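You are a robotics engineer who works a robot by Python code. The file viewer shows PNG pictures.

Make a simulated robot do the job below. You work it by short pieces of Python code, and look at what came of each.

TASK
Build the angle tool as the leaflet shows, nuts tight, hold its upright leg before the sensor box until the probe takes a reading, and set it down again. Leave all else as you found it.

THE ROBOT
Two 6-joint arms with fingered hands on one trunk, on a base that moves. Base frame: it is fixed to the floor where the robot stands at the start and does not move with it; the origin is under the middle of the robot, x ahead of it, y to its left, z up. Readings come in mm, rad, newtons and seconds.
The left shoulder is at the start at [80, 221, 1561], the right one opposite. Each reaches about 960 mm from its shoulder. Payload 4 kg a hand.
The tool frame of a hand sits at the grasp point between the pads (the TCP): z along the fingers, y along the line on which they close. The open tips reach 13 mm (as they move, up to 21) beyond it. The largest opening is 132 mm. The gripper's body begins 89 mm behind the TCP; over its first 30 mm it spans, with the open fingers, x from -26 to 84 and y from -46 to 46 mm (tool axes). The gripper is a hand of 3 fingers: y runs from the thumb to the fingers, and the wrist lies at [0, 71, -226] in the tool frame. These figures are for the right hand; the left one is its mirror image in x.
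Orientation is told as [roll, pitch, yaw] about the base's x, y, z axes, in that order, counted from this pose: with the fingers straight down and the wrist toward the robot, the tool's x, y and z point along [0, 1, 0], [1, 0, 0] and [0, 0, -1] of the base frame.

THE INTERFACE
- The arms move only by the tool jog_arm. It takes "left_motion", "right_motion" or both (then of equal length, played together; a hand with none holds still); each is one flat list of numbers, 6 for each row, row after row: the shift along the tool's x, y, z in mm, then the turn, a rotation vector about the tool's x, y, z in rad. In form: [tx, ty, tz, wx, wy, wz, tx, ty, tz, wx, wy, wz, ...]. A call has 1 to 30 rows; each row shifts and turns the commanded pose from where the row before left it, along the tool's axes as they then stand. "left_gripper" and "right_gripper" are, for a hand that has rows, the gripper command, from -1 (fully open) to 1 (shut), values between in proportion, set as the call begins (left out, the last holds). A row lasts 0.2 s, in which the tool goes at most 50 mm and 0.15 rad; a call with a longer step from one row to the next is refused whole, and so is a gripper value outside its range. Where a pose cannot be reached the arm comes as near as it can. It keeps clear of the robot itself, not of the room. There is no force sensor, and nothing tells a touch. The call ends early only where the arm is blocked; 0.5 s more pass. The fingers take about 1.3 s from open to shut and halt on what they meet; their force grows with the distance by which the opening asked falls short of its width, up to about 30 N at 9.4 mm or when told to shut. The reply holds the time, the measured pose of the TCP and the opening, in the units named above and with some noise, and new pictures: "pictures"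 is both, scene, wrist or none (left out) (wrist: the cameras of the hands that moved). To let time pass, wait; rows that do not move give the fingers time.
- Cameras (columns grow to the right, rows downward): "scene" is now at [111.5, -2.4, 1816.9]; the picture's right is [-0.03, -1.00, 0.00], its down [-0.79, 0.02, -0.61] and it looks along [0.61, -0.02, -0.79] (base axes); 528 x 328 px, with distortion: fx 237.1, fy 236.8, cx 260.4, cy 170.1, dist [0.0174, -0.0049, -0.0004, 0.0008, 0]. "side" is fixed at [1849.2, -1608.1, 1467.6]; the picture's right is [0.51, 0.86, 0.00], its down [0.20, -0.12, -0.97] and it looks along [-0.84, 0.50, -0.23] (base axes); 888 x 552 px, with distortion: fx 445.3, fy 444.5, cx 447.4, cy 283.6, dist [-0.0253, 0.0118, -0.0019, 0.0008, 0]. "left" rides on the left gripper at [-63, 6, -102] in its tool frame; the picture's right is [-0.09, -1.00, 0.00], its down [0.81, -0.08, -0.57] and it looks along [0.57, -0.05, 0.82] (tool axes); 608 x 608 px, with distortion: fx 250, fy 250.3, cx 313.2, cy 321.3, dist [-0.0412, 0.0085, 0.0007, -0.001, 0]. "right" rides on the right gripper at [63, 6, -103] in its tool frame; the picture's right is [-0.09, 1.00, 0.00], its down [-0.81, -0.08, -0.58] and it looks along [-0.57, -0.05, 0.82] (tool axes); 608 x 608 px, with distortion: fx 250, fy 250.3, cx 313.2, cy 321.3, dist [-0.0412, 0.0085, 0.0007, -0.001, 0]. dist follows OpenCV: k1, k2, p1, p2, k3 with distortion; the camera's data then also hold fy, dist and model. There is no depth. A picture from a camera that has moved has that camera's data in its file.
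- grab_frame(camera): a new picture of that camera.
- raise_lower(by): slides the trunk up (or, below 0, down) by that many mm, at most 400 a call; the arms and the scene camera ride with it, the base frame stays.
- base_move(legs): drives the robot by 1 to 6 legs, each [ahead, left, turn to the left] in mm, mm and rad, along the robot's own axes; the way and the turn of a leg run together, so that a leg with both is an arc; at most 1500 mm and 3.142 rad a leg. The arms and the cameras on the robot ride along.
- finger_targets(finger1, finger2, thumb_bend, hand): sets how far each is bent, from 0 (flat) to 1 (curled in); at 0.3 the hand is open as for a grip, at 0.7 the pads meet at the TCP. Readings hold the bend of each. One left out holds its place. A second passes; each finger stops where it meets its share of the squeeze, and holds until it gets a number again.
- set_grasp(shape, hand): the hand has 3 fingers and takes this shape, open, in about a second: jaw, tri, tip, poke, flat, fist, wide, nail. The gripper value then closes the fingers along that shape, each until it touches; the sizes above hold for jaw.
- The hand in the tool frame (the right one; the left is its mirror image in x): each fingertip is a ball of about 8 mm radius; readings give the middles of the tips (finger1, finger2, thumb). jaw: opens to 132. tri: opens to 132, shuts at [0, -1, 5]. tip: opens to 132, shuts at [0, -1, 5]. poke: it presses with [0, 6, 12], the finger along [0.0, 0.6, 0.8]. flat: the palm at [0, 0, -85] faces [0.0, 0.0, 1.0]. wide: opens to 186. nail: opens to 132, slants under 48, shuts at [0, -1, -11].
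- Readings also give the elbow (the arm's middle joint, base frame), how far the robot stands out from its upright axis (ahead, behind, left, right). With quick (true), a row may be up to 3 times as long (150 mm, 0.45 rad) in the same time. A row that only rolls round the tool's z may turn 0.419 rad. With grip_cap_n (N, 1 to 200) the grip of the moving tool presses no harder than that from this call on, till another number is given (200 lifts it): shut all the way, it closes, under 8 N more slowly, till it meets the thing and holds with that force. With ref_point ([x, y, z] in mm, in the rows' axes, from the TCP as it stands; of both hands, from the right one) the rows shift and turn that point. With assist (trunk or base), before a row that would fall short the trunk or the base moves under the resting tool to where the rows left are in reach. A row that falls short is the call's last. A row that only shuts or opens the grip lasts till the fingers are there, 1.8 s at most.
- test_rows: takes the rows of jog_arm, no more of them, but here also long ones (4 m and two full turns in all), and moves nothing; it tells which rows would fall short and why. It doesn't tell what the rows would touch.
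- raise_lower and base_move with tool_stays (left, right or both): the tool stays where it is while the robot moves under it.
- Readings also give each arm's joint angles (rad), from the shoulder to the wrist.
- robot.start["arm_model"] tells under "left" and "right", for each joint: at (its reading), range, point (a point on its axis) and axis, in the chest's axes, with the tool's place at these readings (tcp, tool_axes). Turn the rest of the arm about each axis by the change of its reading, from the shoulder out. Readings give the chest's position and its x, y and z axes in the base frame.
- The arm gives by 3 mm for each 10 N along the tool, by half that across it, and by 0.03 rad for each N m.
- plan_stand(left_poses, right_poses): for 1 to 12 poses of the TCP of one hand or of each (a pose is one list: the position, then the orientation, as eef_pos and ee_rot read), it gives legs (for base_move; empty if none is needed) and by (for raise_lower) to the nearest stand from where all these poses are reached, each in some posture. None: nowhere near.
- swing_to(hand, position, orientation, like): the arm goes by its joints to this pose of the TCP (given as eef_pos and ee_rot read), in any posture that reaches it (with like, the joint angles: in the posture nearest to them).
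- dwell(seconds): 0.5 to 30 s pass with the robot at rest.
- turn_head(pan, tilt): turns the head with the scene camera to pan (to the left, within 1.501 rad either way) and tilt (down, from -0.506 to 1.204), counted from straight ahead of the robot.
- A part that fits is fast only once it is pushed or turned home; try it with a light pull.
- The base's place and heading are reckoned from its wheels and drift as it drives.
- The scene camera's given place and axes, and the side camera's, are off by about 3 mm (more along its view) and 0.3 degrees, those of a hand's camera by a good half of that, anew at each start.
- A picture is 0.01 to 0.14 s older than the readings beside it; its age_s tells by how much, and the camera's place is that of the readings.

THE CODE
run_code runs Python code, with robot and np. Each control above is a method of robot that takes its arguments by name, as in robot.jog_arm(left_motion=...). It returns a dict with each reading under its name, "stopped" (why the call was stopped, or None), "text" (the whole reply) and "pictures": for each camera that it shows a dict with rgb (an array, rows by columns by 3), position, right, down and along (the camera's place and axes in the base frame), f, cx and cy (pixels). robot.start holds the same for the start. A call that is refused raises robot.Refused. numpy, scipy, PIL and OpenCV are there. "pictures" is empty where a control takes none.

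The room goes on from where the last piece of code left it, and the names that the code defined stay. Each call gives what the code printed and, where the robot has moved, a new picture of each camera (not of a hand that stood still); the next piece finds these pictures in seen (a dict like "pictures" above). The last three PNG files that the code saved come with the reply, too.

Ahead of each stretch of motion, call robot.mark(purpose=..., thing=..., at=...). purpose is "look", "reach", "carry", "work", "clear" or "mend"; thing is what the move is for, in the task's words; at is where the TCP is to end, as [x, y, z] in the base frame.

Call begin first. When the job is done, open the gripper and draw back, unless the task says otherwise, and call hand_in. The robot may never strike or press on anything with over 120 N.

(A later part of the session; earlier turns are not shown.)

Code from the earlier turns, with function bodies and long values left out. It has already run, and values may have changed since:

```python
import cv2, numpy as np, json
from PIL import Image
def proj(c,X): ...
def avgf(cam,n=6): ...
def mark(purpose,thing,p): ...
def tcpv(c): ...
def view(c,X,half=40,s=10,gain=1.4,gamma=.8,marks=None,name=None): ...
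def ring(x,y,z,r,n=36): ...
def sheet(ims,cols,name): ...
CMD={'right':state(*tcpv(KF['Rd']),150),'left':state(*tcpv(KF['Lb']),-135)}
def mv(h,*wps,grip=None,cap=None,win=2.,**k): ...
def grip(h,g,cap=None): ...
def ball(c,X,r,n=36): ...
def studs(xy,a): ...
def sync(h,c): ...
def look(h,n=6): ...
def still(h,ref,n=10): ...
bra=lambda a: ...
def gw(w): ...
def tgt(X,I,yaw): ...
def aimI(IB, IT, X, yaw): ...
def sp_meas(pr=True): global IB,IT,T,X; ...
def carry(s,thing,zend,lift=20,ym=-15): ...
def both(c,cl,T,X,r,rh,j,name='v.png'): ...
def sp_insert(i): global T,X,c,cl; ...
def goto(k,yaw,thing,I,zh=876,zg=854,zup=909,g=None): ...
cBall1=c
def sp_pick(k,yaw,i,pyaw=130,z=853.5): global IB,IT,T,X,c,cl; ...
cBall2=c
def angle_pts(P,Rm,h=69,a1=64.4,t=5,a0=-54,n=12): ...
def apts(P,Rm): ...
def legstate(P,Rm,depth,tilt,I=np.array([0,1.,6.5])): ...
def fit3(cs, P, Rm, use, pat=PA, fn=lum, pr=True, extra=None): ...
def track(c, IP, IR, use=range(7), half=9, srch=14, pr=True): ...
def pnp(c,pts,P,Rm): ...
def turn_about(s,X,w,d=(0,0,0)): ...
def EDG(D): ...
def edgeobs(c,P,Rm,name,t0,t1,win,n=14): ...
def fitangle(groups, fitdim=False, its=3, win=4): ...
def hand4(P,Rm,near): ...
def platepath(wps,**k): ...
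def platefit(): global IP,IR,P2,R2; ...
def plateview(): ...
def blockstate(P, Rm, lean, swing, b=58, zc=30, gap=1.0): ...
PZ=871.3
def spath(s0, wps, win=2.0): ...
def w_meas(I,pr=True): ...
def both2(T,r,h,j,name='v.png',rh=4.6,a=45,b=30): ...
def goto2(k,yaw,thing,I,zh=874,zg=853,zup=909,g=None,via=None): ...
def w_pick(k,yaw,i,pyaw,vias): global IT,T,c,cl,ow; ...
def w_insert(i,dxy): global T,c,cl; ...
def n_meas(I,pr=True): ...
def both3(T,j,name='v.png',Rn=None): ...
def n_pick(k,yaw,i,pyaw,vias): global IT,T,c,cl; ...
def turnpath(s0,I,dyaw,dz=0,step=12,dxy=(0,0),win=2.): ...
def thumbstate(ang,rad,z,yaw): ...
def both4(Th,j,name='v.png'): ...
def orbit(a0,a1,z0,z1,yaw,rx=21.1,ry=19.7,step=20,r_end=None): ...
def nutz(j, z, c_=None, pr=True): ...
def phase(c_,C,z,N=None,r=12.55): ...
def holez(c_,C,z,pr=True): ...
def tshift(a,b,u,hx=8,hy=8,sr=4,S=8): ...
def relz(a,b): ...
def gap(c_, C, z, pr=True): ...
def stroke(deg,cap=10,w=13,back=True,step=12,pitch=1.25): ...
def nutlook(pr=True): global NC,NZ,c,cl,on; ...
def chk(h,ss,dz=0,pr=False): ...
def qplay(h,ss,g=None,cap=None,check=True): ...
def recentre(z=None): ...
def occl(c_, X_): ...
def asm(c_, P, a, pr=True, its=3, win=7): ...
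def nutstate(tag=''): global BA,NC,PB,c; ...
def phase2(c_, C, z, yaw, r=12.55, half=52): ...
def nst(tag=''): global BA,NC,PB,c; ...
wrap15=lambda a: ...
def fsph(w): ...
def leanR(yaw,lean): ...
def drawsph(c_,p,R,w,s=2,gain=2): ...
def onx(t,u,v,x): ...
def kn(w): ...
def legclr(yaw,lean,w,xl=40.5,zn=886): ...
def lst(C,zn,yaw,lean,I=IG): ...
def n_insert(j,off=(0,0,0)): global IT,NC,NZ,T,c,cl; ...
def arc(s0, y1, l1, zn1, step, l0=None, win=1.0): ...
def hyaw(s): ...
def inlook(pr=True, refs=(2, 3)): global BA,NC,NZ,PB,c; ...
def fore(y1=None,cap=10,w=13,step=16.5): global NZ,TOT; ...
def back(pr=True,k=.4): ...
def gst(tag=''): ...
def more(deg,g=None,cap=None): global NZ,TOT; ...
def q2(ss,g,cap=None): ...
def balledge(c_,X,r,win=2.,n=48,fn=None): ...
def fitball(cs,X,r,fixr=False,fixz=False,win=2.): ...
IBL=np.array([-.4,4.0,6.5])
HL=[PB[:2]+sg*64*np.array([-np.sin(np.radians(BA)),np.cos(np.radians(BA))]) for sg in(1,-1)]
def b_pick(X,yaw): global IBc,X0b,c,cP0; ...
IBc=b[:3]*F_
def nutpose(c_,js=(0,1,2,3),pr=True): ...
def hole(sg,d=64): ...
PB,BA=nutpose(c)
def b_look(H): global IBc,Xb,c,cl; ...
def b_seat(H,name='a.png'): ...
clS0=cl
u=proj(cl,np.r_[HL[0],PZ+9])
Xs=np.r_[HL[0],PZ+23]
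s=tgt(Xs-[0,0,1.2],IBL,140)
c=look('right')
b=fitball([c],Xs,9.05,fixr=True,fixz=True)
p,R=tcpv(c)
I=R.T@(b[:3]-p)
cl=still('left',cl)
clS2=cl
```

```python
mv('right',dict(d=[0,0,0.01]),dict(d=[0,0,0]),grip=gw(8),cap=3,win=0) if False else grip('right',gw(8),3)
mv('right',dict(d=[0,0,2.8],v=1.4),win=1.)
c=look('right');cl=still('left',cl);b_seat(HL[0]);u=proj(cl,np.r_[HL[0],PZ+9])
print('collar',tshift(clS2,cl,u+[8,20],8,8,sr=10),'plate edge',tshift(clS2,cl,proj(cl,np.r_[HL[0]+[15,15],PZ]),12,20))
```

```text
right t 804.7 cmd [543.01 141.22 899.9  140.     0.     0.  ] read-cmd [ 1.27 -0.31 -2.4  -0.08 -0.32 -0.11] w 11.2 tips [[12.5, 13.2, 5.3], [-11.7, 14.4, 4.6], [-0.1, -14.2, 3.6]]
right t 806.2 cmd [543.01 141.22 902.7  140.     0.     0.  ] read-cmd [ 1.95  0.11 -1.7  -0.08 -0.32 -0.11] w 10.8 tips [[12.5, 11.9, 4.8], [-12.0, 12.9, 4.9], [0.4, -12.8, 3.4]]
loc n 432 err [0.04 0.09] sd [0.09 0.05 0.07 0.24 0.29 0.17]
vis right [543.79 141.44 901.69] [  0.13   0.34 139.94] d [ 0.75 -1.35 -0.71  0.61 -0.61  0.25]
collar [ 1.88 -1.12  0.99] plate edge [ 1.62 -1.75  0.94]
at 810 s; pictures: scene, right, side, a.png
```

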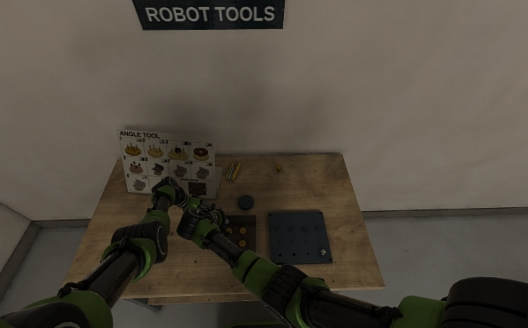

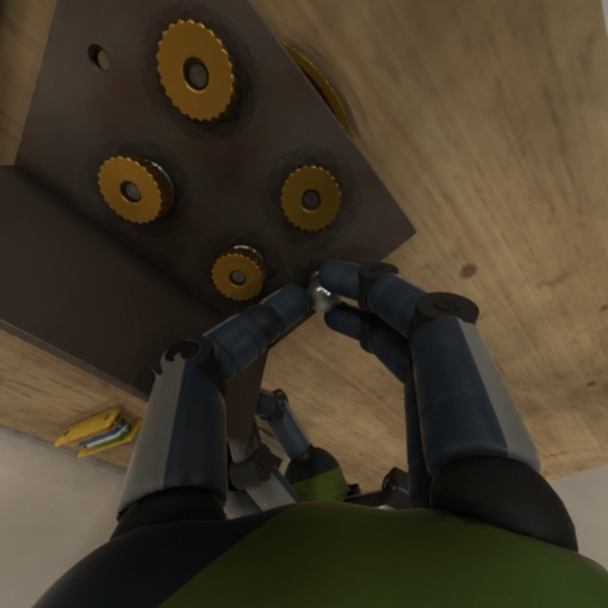

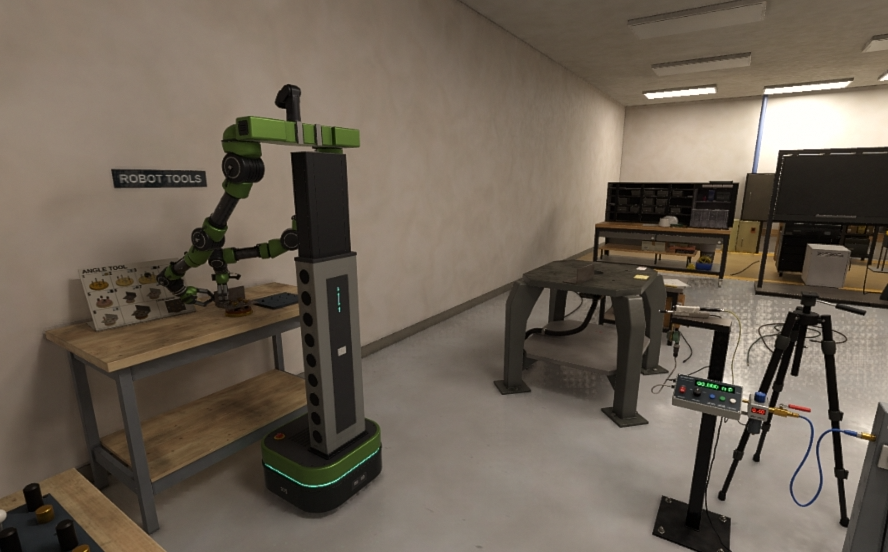

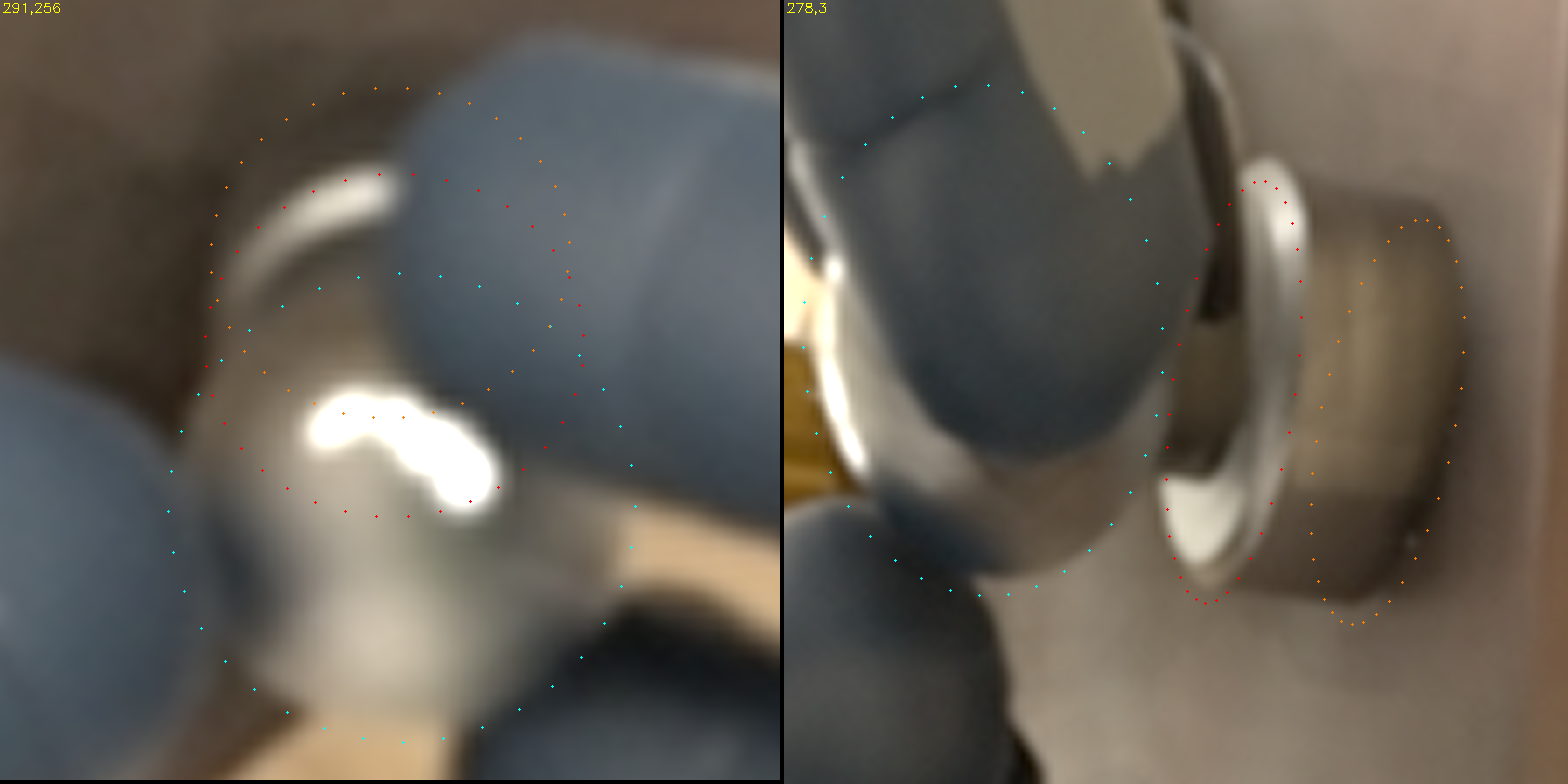

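```python
mark('clear','ball pin',[*HL[0],924]);sync('right',c);CMD['right'][4:]=0
XA=np.array([481.2,-258.6,859.2]);sA=tgt([*XA[:2],880],IBL,140)
grip('right',gw(26),200);mark('reach','ball pin',[*sA[:2],866])
mv('right',dict(z=924,v=14),dict(p=[528,70,925,140,0,0],v=42),dict(p=[492,-190,908,140,0,0],v=48),dict(p=sA+[0,4,10,0,0,0],v=40),dict(p=sA,v=12))
c=look('right');b=fitball([c,cBall1,cBall2],XA,9.05,fixr=True);print(b);XA=fitball([c],XA,9.05,fixr=True,fixz=True)[:3];print(XA)
b_pick(XA-[0,0,.0],140)
```

```text
right t 812.2 cmd [543.79 141.44 901.69 139.94   0.     0.  ] read-cmd [ 0.95 -0.09 -1.09 -0.02 -0.32 -0.11] w 26.0 tips [[12.8, 20.6, 4.8], [-12.6, 20.9, 5.5], [0.1, -22.3, 3.9]]
right t 816.0 cmd [ 484.01 -261.48  886.5   140.      0.      0.  ] read-cmd [ 1.42  0.36  0.6  -0.08 -0.32 -0.11] w 25.9 tips [[12.8, 20.6, 4.8], [-12.6, 20.9, 5.5], [0.1, -22.3, 3.9]]
loc n 341 err [0.03 0.07] sd [0.06 0.08 0.06 0.29 0.28 0.18]
vis right [ 483.89 -261.33  887.12] [  0.15   0.33 139.91] d [ 0.09 -0.52  0.33  1.38 -2.7  -1.06]
[ 481.37 -258.54  858.29    9.22    0.08]
[ 481.21 -258.81  859.2 ]
right t 820.5 cmd [ 484.01 -261.69  866.1   140.      0.      0.  ] read-cmd [ 1.9   0.2  -0.1   0.26  0.08  0.01] w 25.9 tips [[12.8, 20.6, 4.8], [-12.6, 20.9, 5.5], [0.1, -22.3, 3.9]]
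loc n 305 err [0.03 0.08] sd [0.05 0.07 0.06 0.28 0.24 0.19]
vis right [ 484.14 -261.59  866.03] [  0.03  -0.08 140.23] d [ 0.07  0.3   0.32  0.1  -0.11  0.15]
open [ 481.1  -258.85  859.2     9.05    0.13] [-0.16  4.08  6.84]
right t 824.5 cmd [ 484.01 -261.69  866.1   140.      0.      0.  ] read-cmd [ 0.82  0.1  -1.    0.26  0.08  0.01] w 10.8 tips [[12.6, 11.9, 4.5], [-12.2, 13.7, 5.4], [0.1, -12.4, 2.8]]
loc n 334 err [0.04 0.08] sd [0.05 0.07 0.05 0.26 0.21 0.17]
vis right [ 484.07 -261.79  866.02] [  0.03  -0.08 140.22] d [ 0.21 -0.4   0.77 -0.14  0.5   0.4 ]
held [ 481.47 -258.97  859.2     9.05    0.13] [-0.5   3.8   6.83]
at 825 s; pictures: scene, right, side, a.png
```

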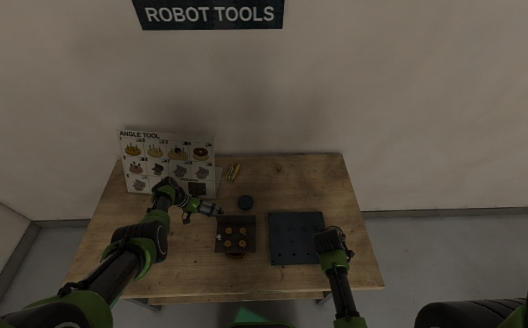

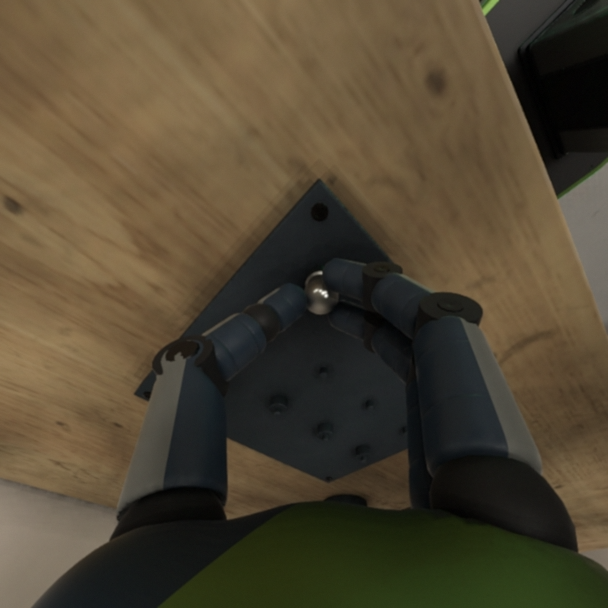

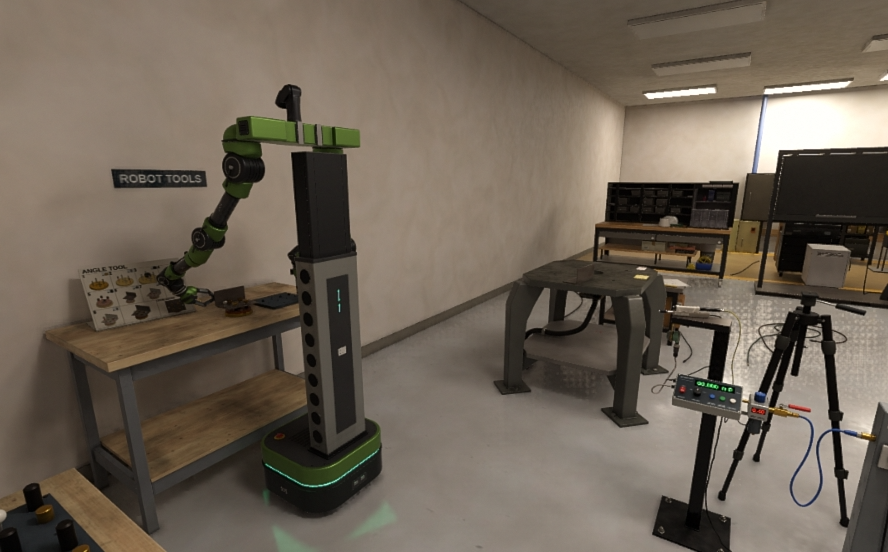

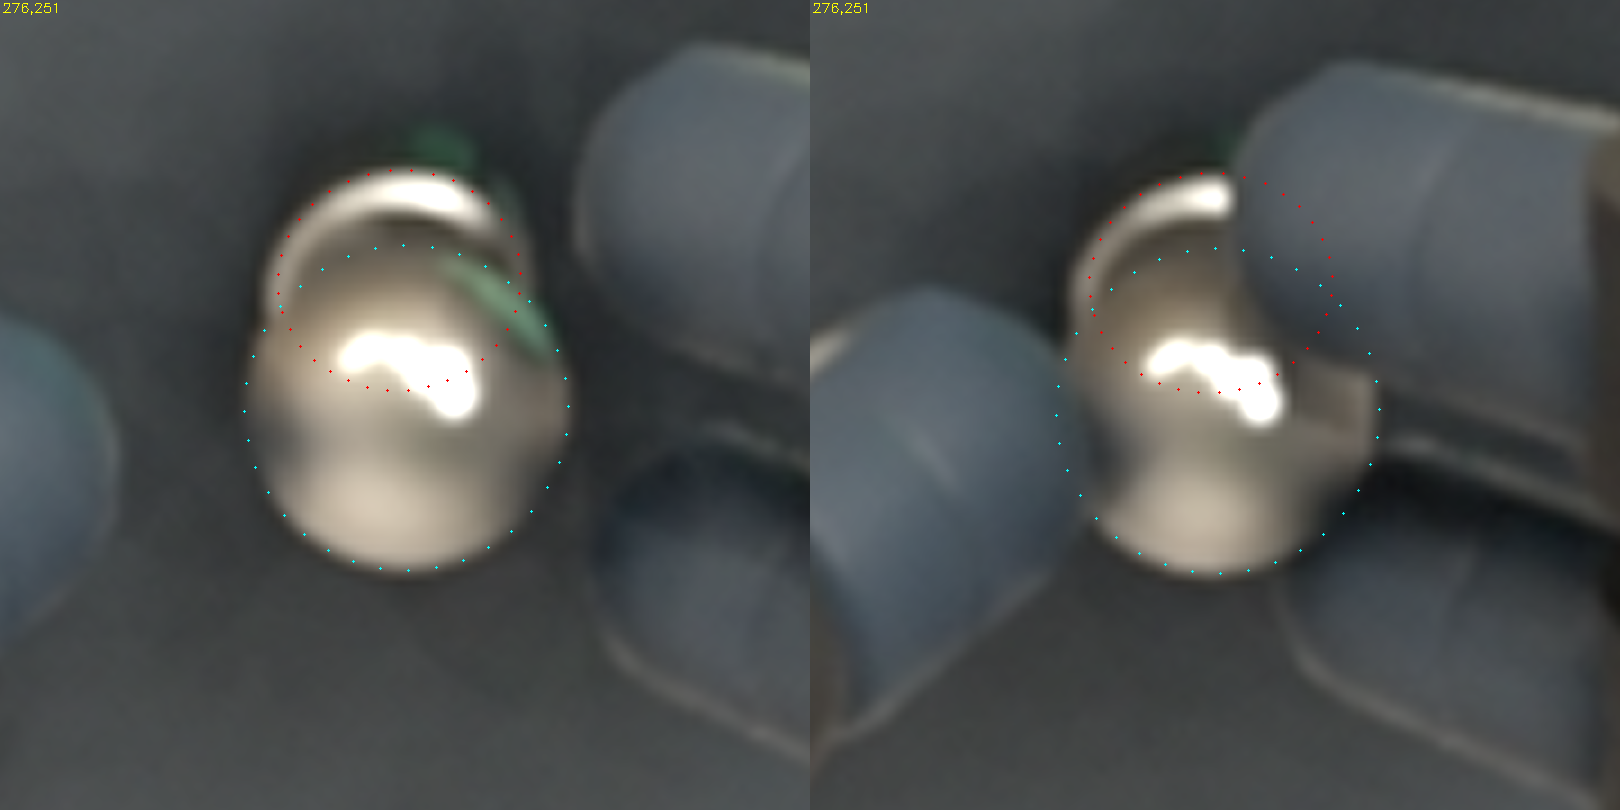

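```python
HL[1]=hole(-1,63.5);print(HL[1]);mark('carry','ball pin',[*HL[1],901]);sync('right',c);CMD['right'][4:]=0
s=tgt([*HL[1],910.5],IBc,152)
mv('right',dict(d=[0,0,18],v=9),dict(p=[497,-190,915,143,0,0],v=36),dict(p=[533,-20,926,151,0,0],v=45),dict(p=s+[0,-2,5,0,0,0],v=25),dict(p=s,v=5))
c=look('right');PB,BA=nutpose(c);HL[1]=hole(-1,63.5);print(HL[1]);b_look(HL[1])
```

```text
[536.59  17.25]
right t 828.8 cmd [539.71  15.02 917.33 152.     0.     0.  ] read-cmd [ 0.64 -0.17  0.07  0.    0.29  0.17] w 9.1 tips [[12.6, 11.9, 4.5], [-12.2, 13.7, 5.4], [-0.5, -11.9, 4.0]]
loc n 335 err [0.03 0.14] sd [0.06 0.08 0.06 0.32 0.18 0.16]
vis right [539.17  15.47 917.74] [ -0.15  -0.18 151.96] d [ 0.58 -0.85 -0.8   0.39  0.04  0.27]
plate from nuts [537.99  80.43  -0.43] res [ 0.1  0.1  0.8 -0.3 -0.2 -0.5 -0.6  0.6]
[537.51  16.93]
loc n 334 err [0.03 0.13] sd [0.06 0.08 0.06 0.32 0.18 0.16]
vis right [539.17  15.4  917.74] [ -0.16  -0.18 151.96] d [ 0.54 -0.86 -0.81  0.41 -0.03  0.26]
ball in hand [-0.18  4.14  6.83] at [535.59  17.53 910.93] off [-1.92  0.6 ]
at 836 s; pictures: scene, right, side, a.png
```

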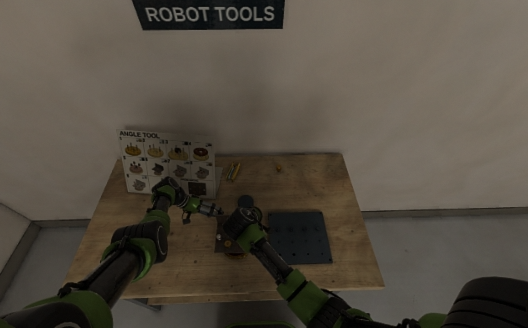

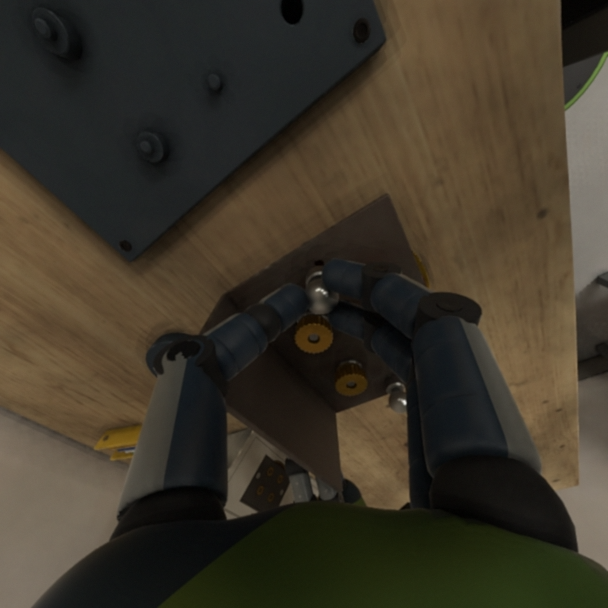

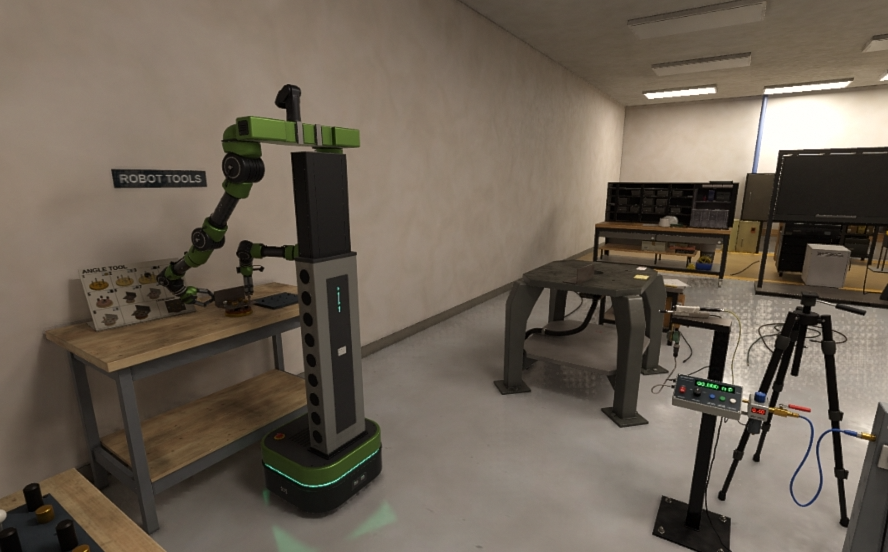

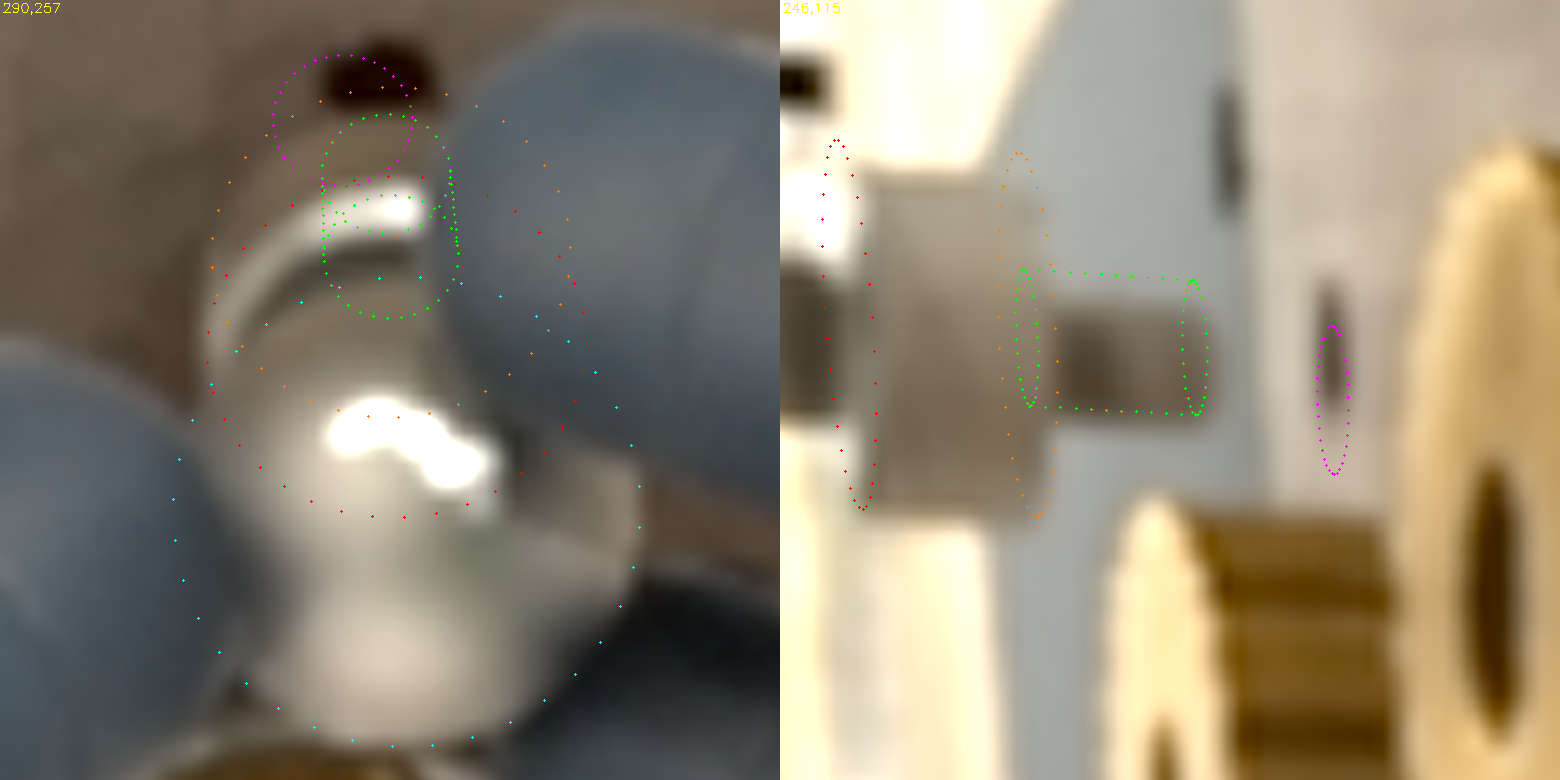

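```python
HL[1]=np.array([535.5,17.15]);mv('right',dict(d=[-.3,-.35,-5.6],v=3),win=1.);b_look(HL[1])
```

```text
right t 838.5 cmd [539.41  14.67 911.73 152.     0.     0.  ] read-cmd [ 0.73  0.64 -0.43  0.    0.29  0.17] w 9.2 tips [[12.6, 11.9, 4.5], [-12.2, 13.7, 5.4], [-0.5, -11.9, 4.0]]
loc n 334 err [0.04 0.14] sd [0.06 0.08 0.06 0.31 0.18 0.16]
vis right [539.16  14.94 911.81] [ -0.17  -0.17 151.96] d [ 0.02 -0.44 -0.21  0.81 -0.98  0.66]
ball in hand [-0.31  4.02  6.83] at [535.74  17.13 904.99] off [ 0.24 -0.02]
at 843 s; pictures: scene, right, side, a.png
```

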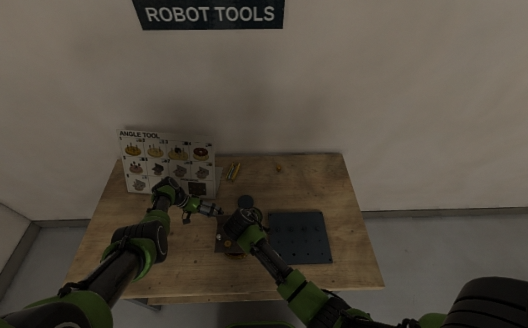

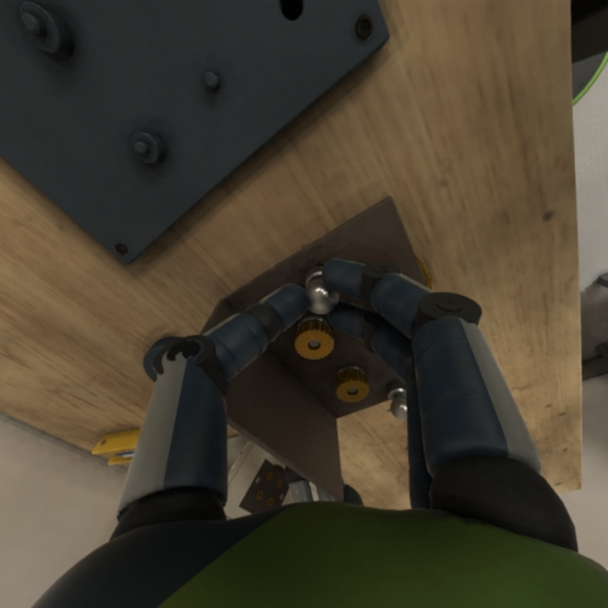

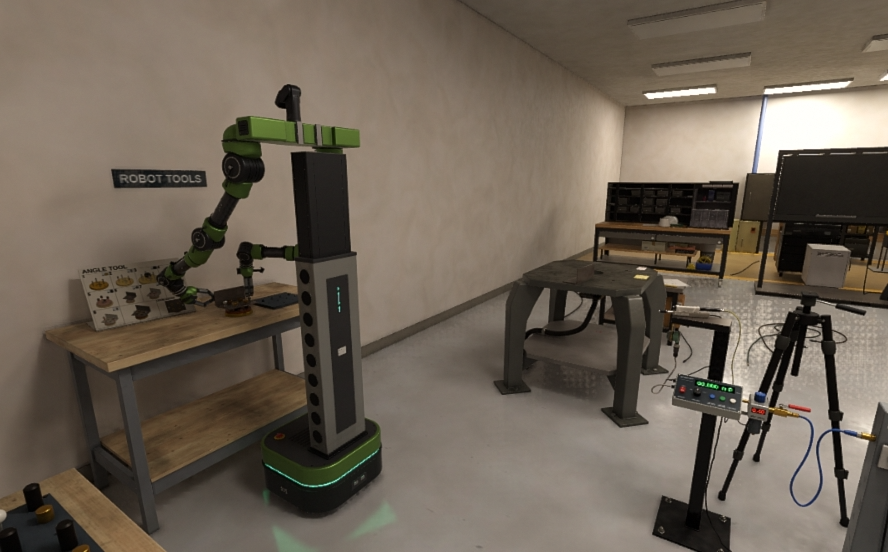

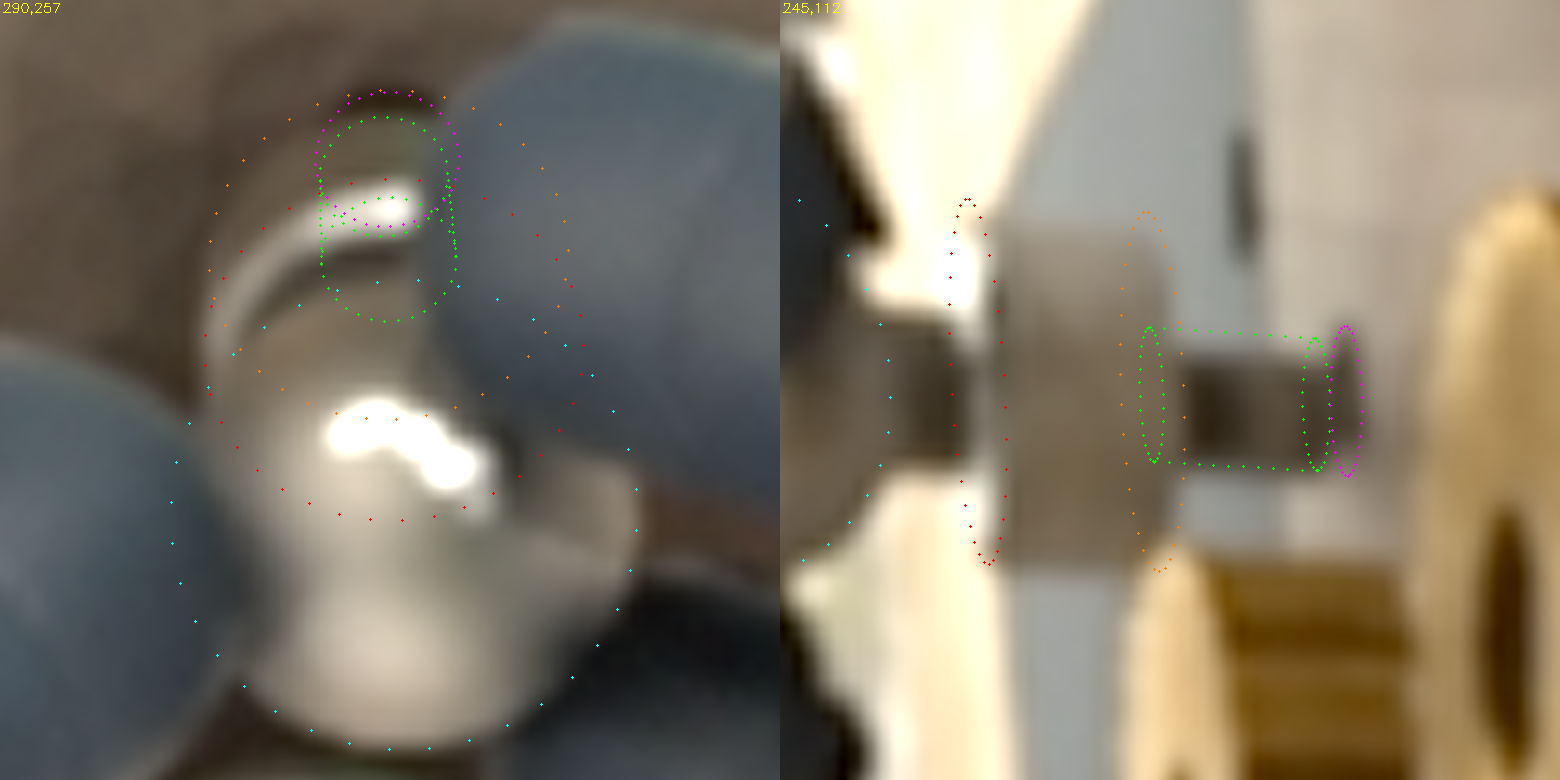

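```python
mv('right',dict(d=[-.6,0,-.3],v=1.),dict(d=[0,0,-5.7],v=2.5),win=1.)
c=look('right');cl=still('left',cl);b_seat(HL[1]);clS0=cl
```

```text
right t 846.1 cmd [538.81  14.67 905.73 152.     0.     0.  ] read-cmd [1.44 0.01 2.07 0.   0.44 0.22] w 6.5 tips [[11.5, 8.7, 4.0], [-11.9, 11.5, 4.2], [0.4, -7.3, 3.6]]
loc n 333 err [0.04 0.13] sd [0.06 0.08 0.06 0.3  0.18 0.16]
vis right [538.91  14.74 908.3 ] [ -0.25  -0.3  151.97] d [ 0.6   0.04 -0.4   0.08 -1.44  0.25]
at 850 s; pictures: scene, right, side, a.png
```

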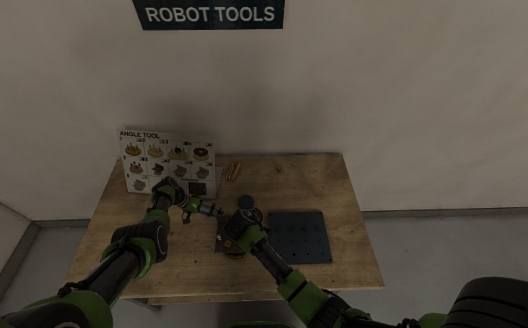

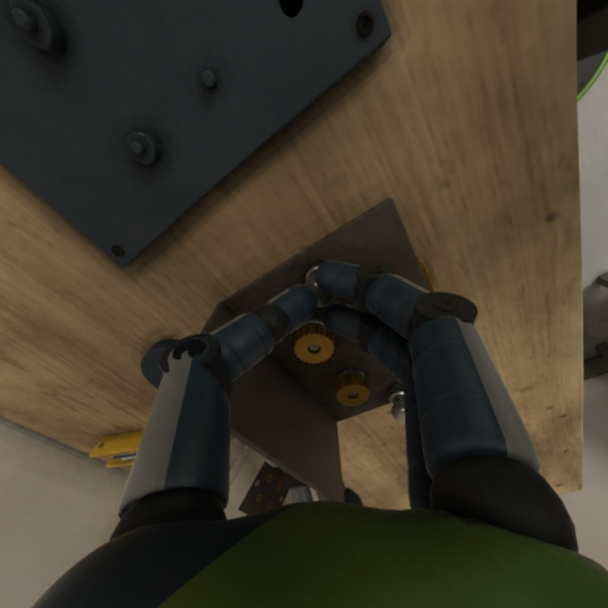

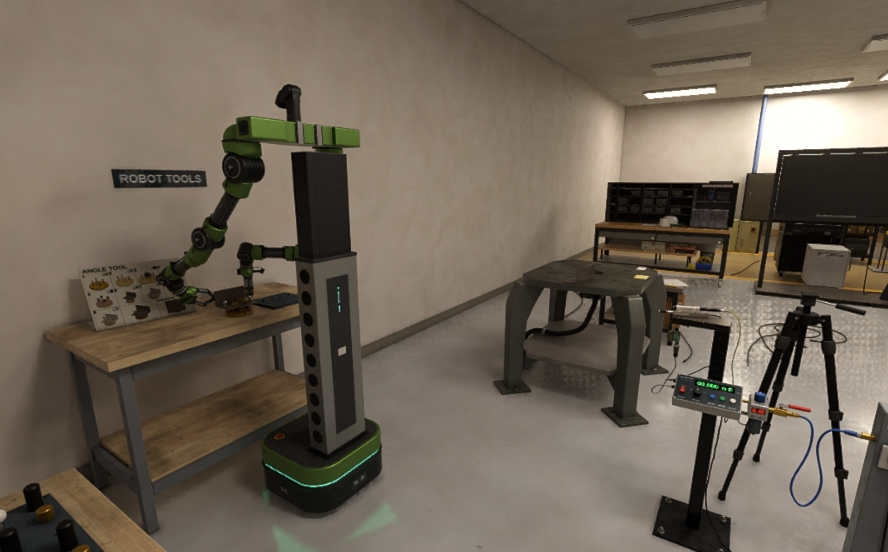

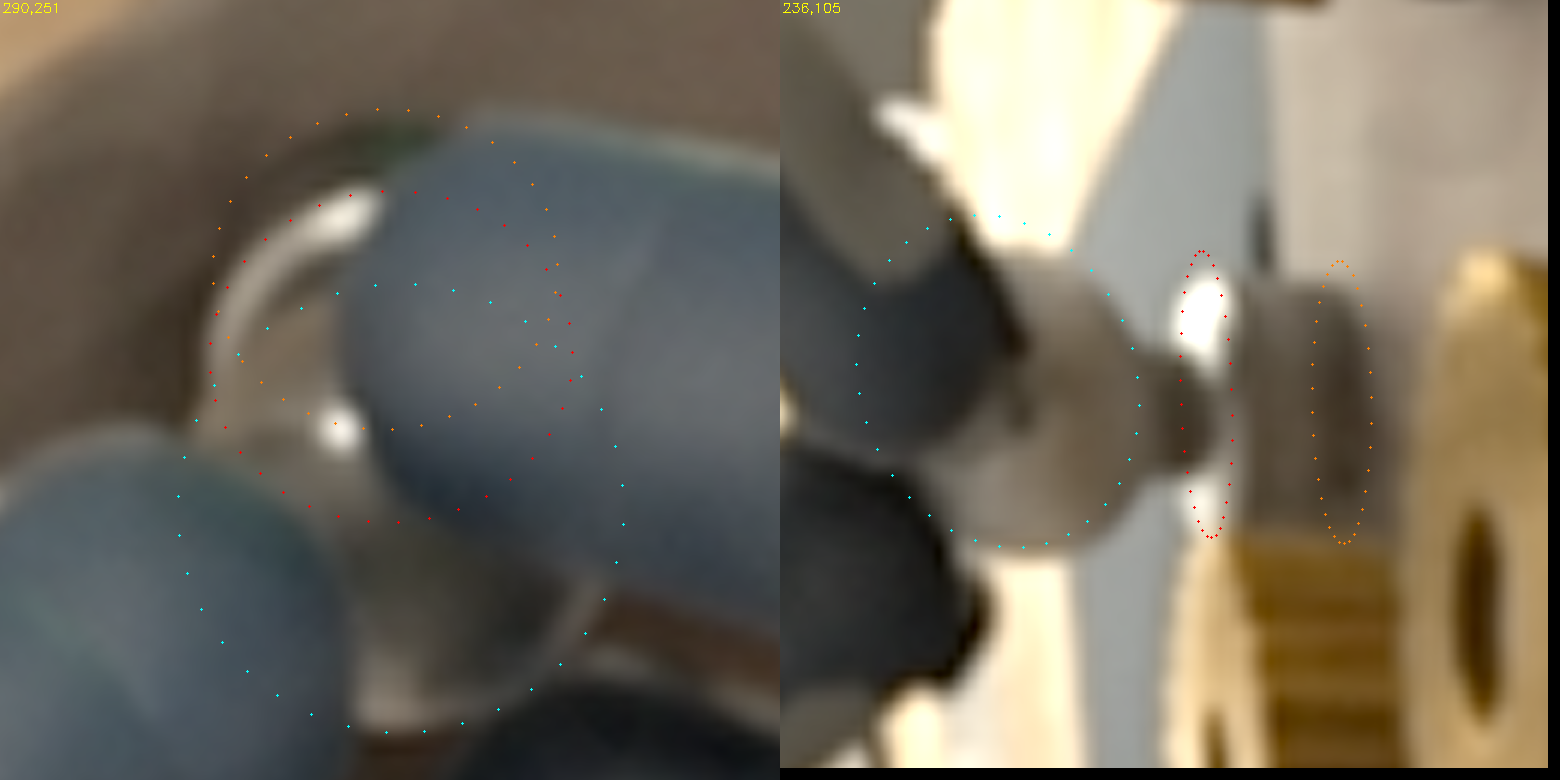

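```python
mark('work','ball pin',[*HL[1],903])
mv('right',dict(d=[0,0,-3.5],v=2.),grip=gw(3),cap=25,win=1.)
c=look('right');cl=still('left',cl);b_seat(HL[1]);u=proj(cl,np.r_[HL[1],PZ+9])
print('collar',tshift(clS0,cl,u+[0,-4],6,6),'nut',tshift(clS0,cl,u+[4,20],8,6))
f=avgf('side',10);print(f.keys());im=f['f32'] if 'f32' in f else f['rgb']
Image.fromarray(np.clip(255*(im[270:450,630:830]/255*1.3)**.8,0,255).astype(np.uint8)).resize((1600,1440),Image.BICUBIC).save('b.png')
```

```text
right t 851.9 cmd [538.81  14.67 902.23 152.     0.     0.  ] read-cmd [0.47 0.53 4.77 0.   0.34 0.27] w 7.9 tips [[11.5, 8.7, 4.0], [-11.9, 11.5, 4.2], [0.3, -7.8, 1.0]]
loc n 337 err [0.04 0.13] sd [0.06 0.07 0.06 0.29 0.17 0.16]
vis right [538.89  14.74 907.19] [ -0.18  -0.18 151.97] d [-0.3  -0.59 -0.8   0.27 -1.79  0.07]
collar [0.12 1.   0.99] nut [0.5  0.38 0.99]
dict_keys(['position', 'right', 'down', 'along', 'f', 'cx', 'cy', 'fy', 'dist', 'model', 'age_s', 'rgb', 'f32'])
at 858 s; pictures: scene, side, a.png, b.png
```

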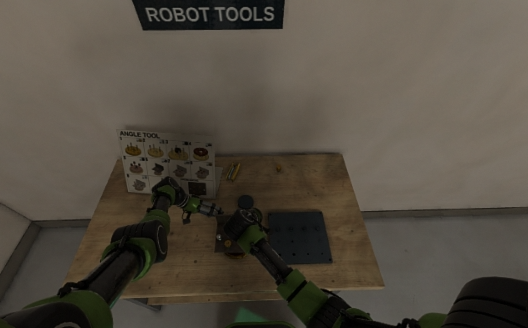

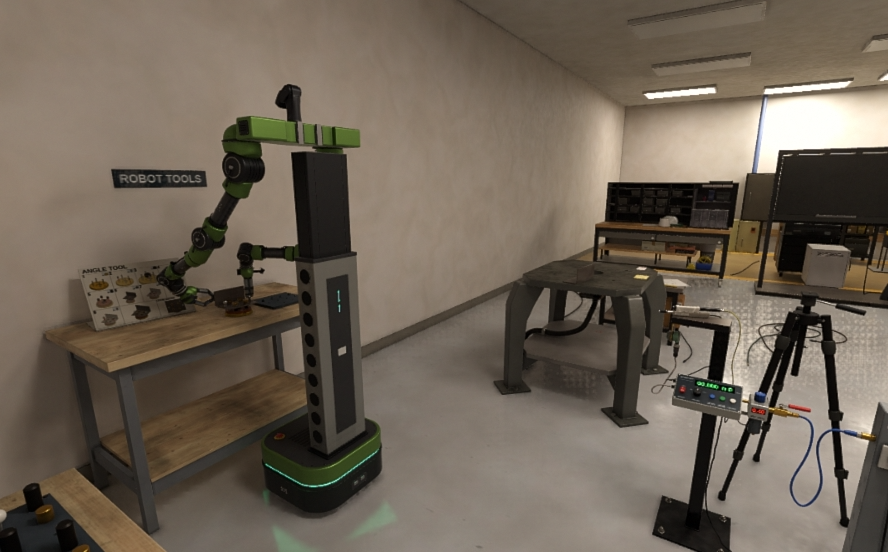

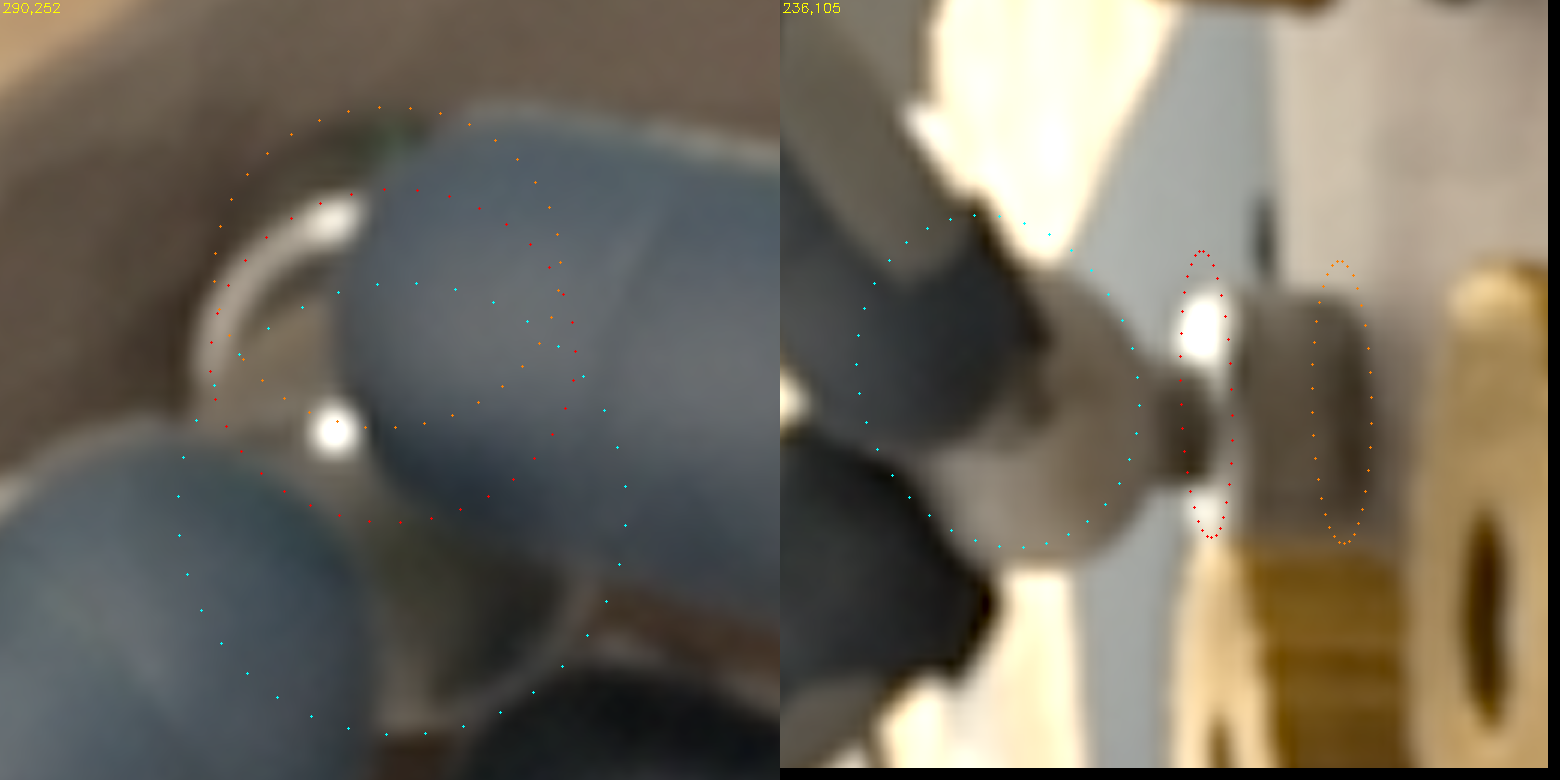

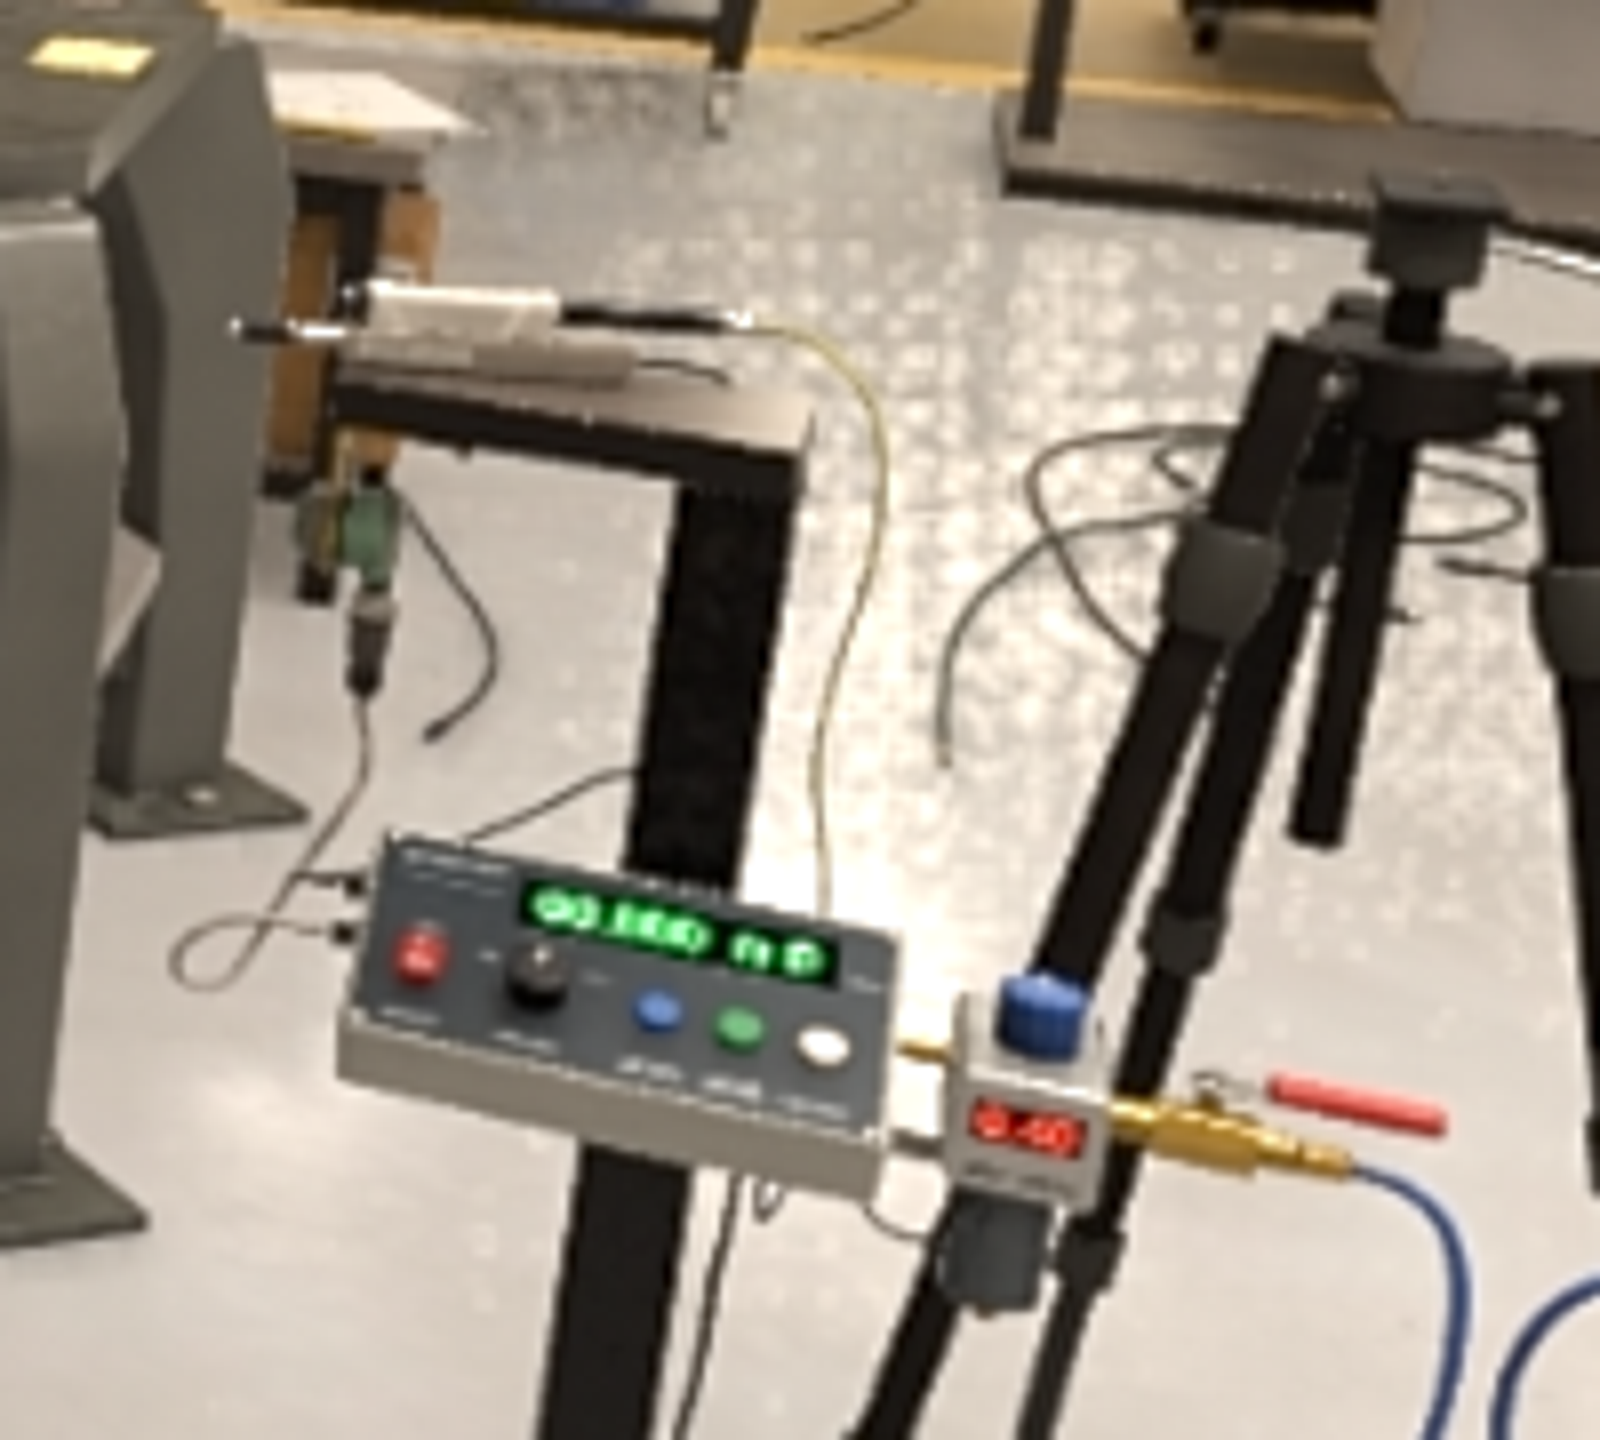

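```python
SIDE=avgf('side',30)
def big(c_,u0,v0,w,h,s,gain=1.3,gamma=.8,name=None,sharp=0):
    im=c_['f32'] if 'f32' in c_ else c_['rgb'].astype(np.float32)
    if sharp: im=im+sharp*(im-cv2.GaussianBlur(im,(0,0),1.0))
    M_=np.array([[s,0,-u0*s+(s-1)/2],[0,s,-v0*s+(s-1)/2]],float);im=cv2.warpAffine(im,M_,(int(w*s),int(h*s)),flags=cv2.INTER_CUBIC)
    im=np.clip(255*(np.clip(im*gain,0,None)/255)**gamma,0,255).astype(np.uint8)
    if name: Image.fromarray(im).save(name)
    return im
big(SIDE,650,295,95,85,16,1.1,.85,'a.png')
S0=robot.start['pictures']['scene'];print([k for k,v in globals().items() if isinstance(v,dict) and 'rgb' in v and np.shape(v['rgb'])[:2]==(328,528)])
big(S0,0,0,528,328,3,1.5,.8,'b.png');big(S0,190,95,120,110,13,1.5,.8,'c.png');
```

```text
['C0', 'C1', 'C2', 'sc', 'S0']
at 864 s; pictures: a.png, b.png, c.png
```

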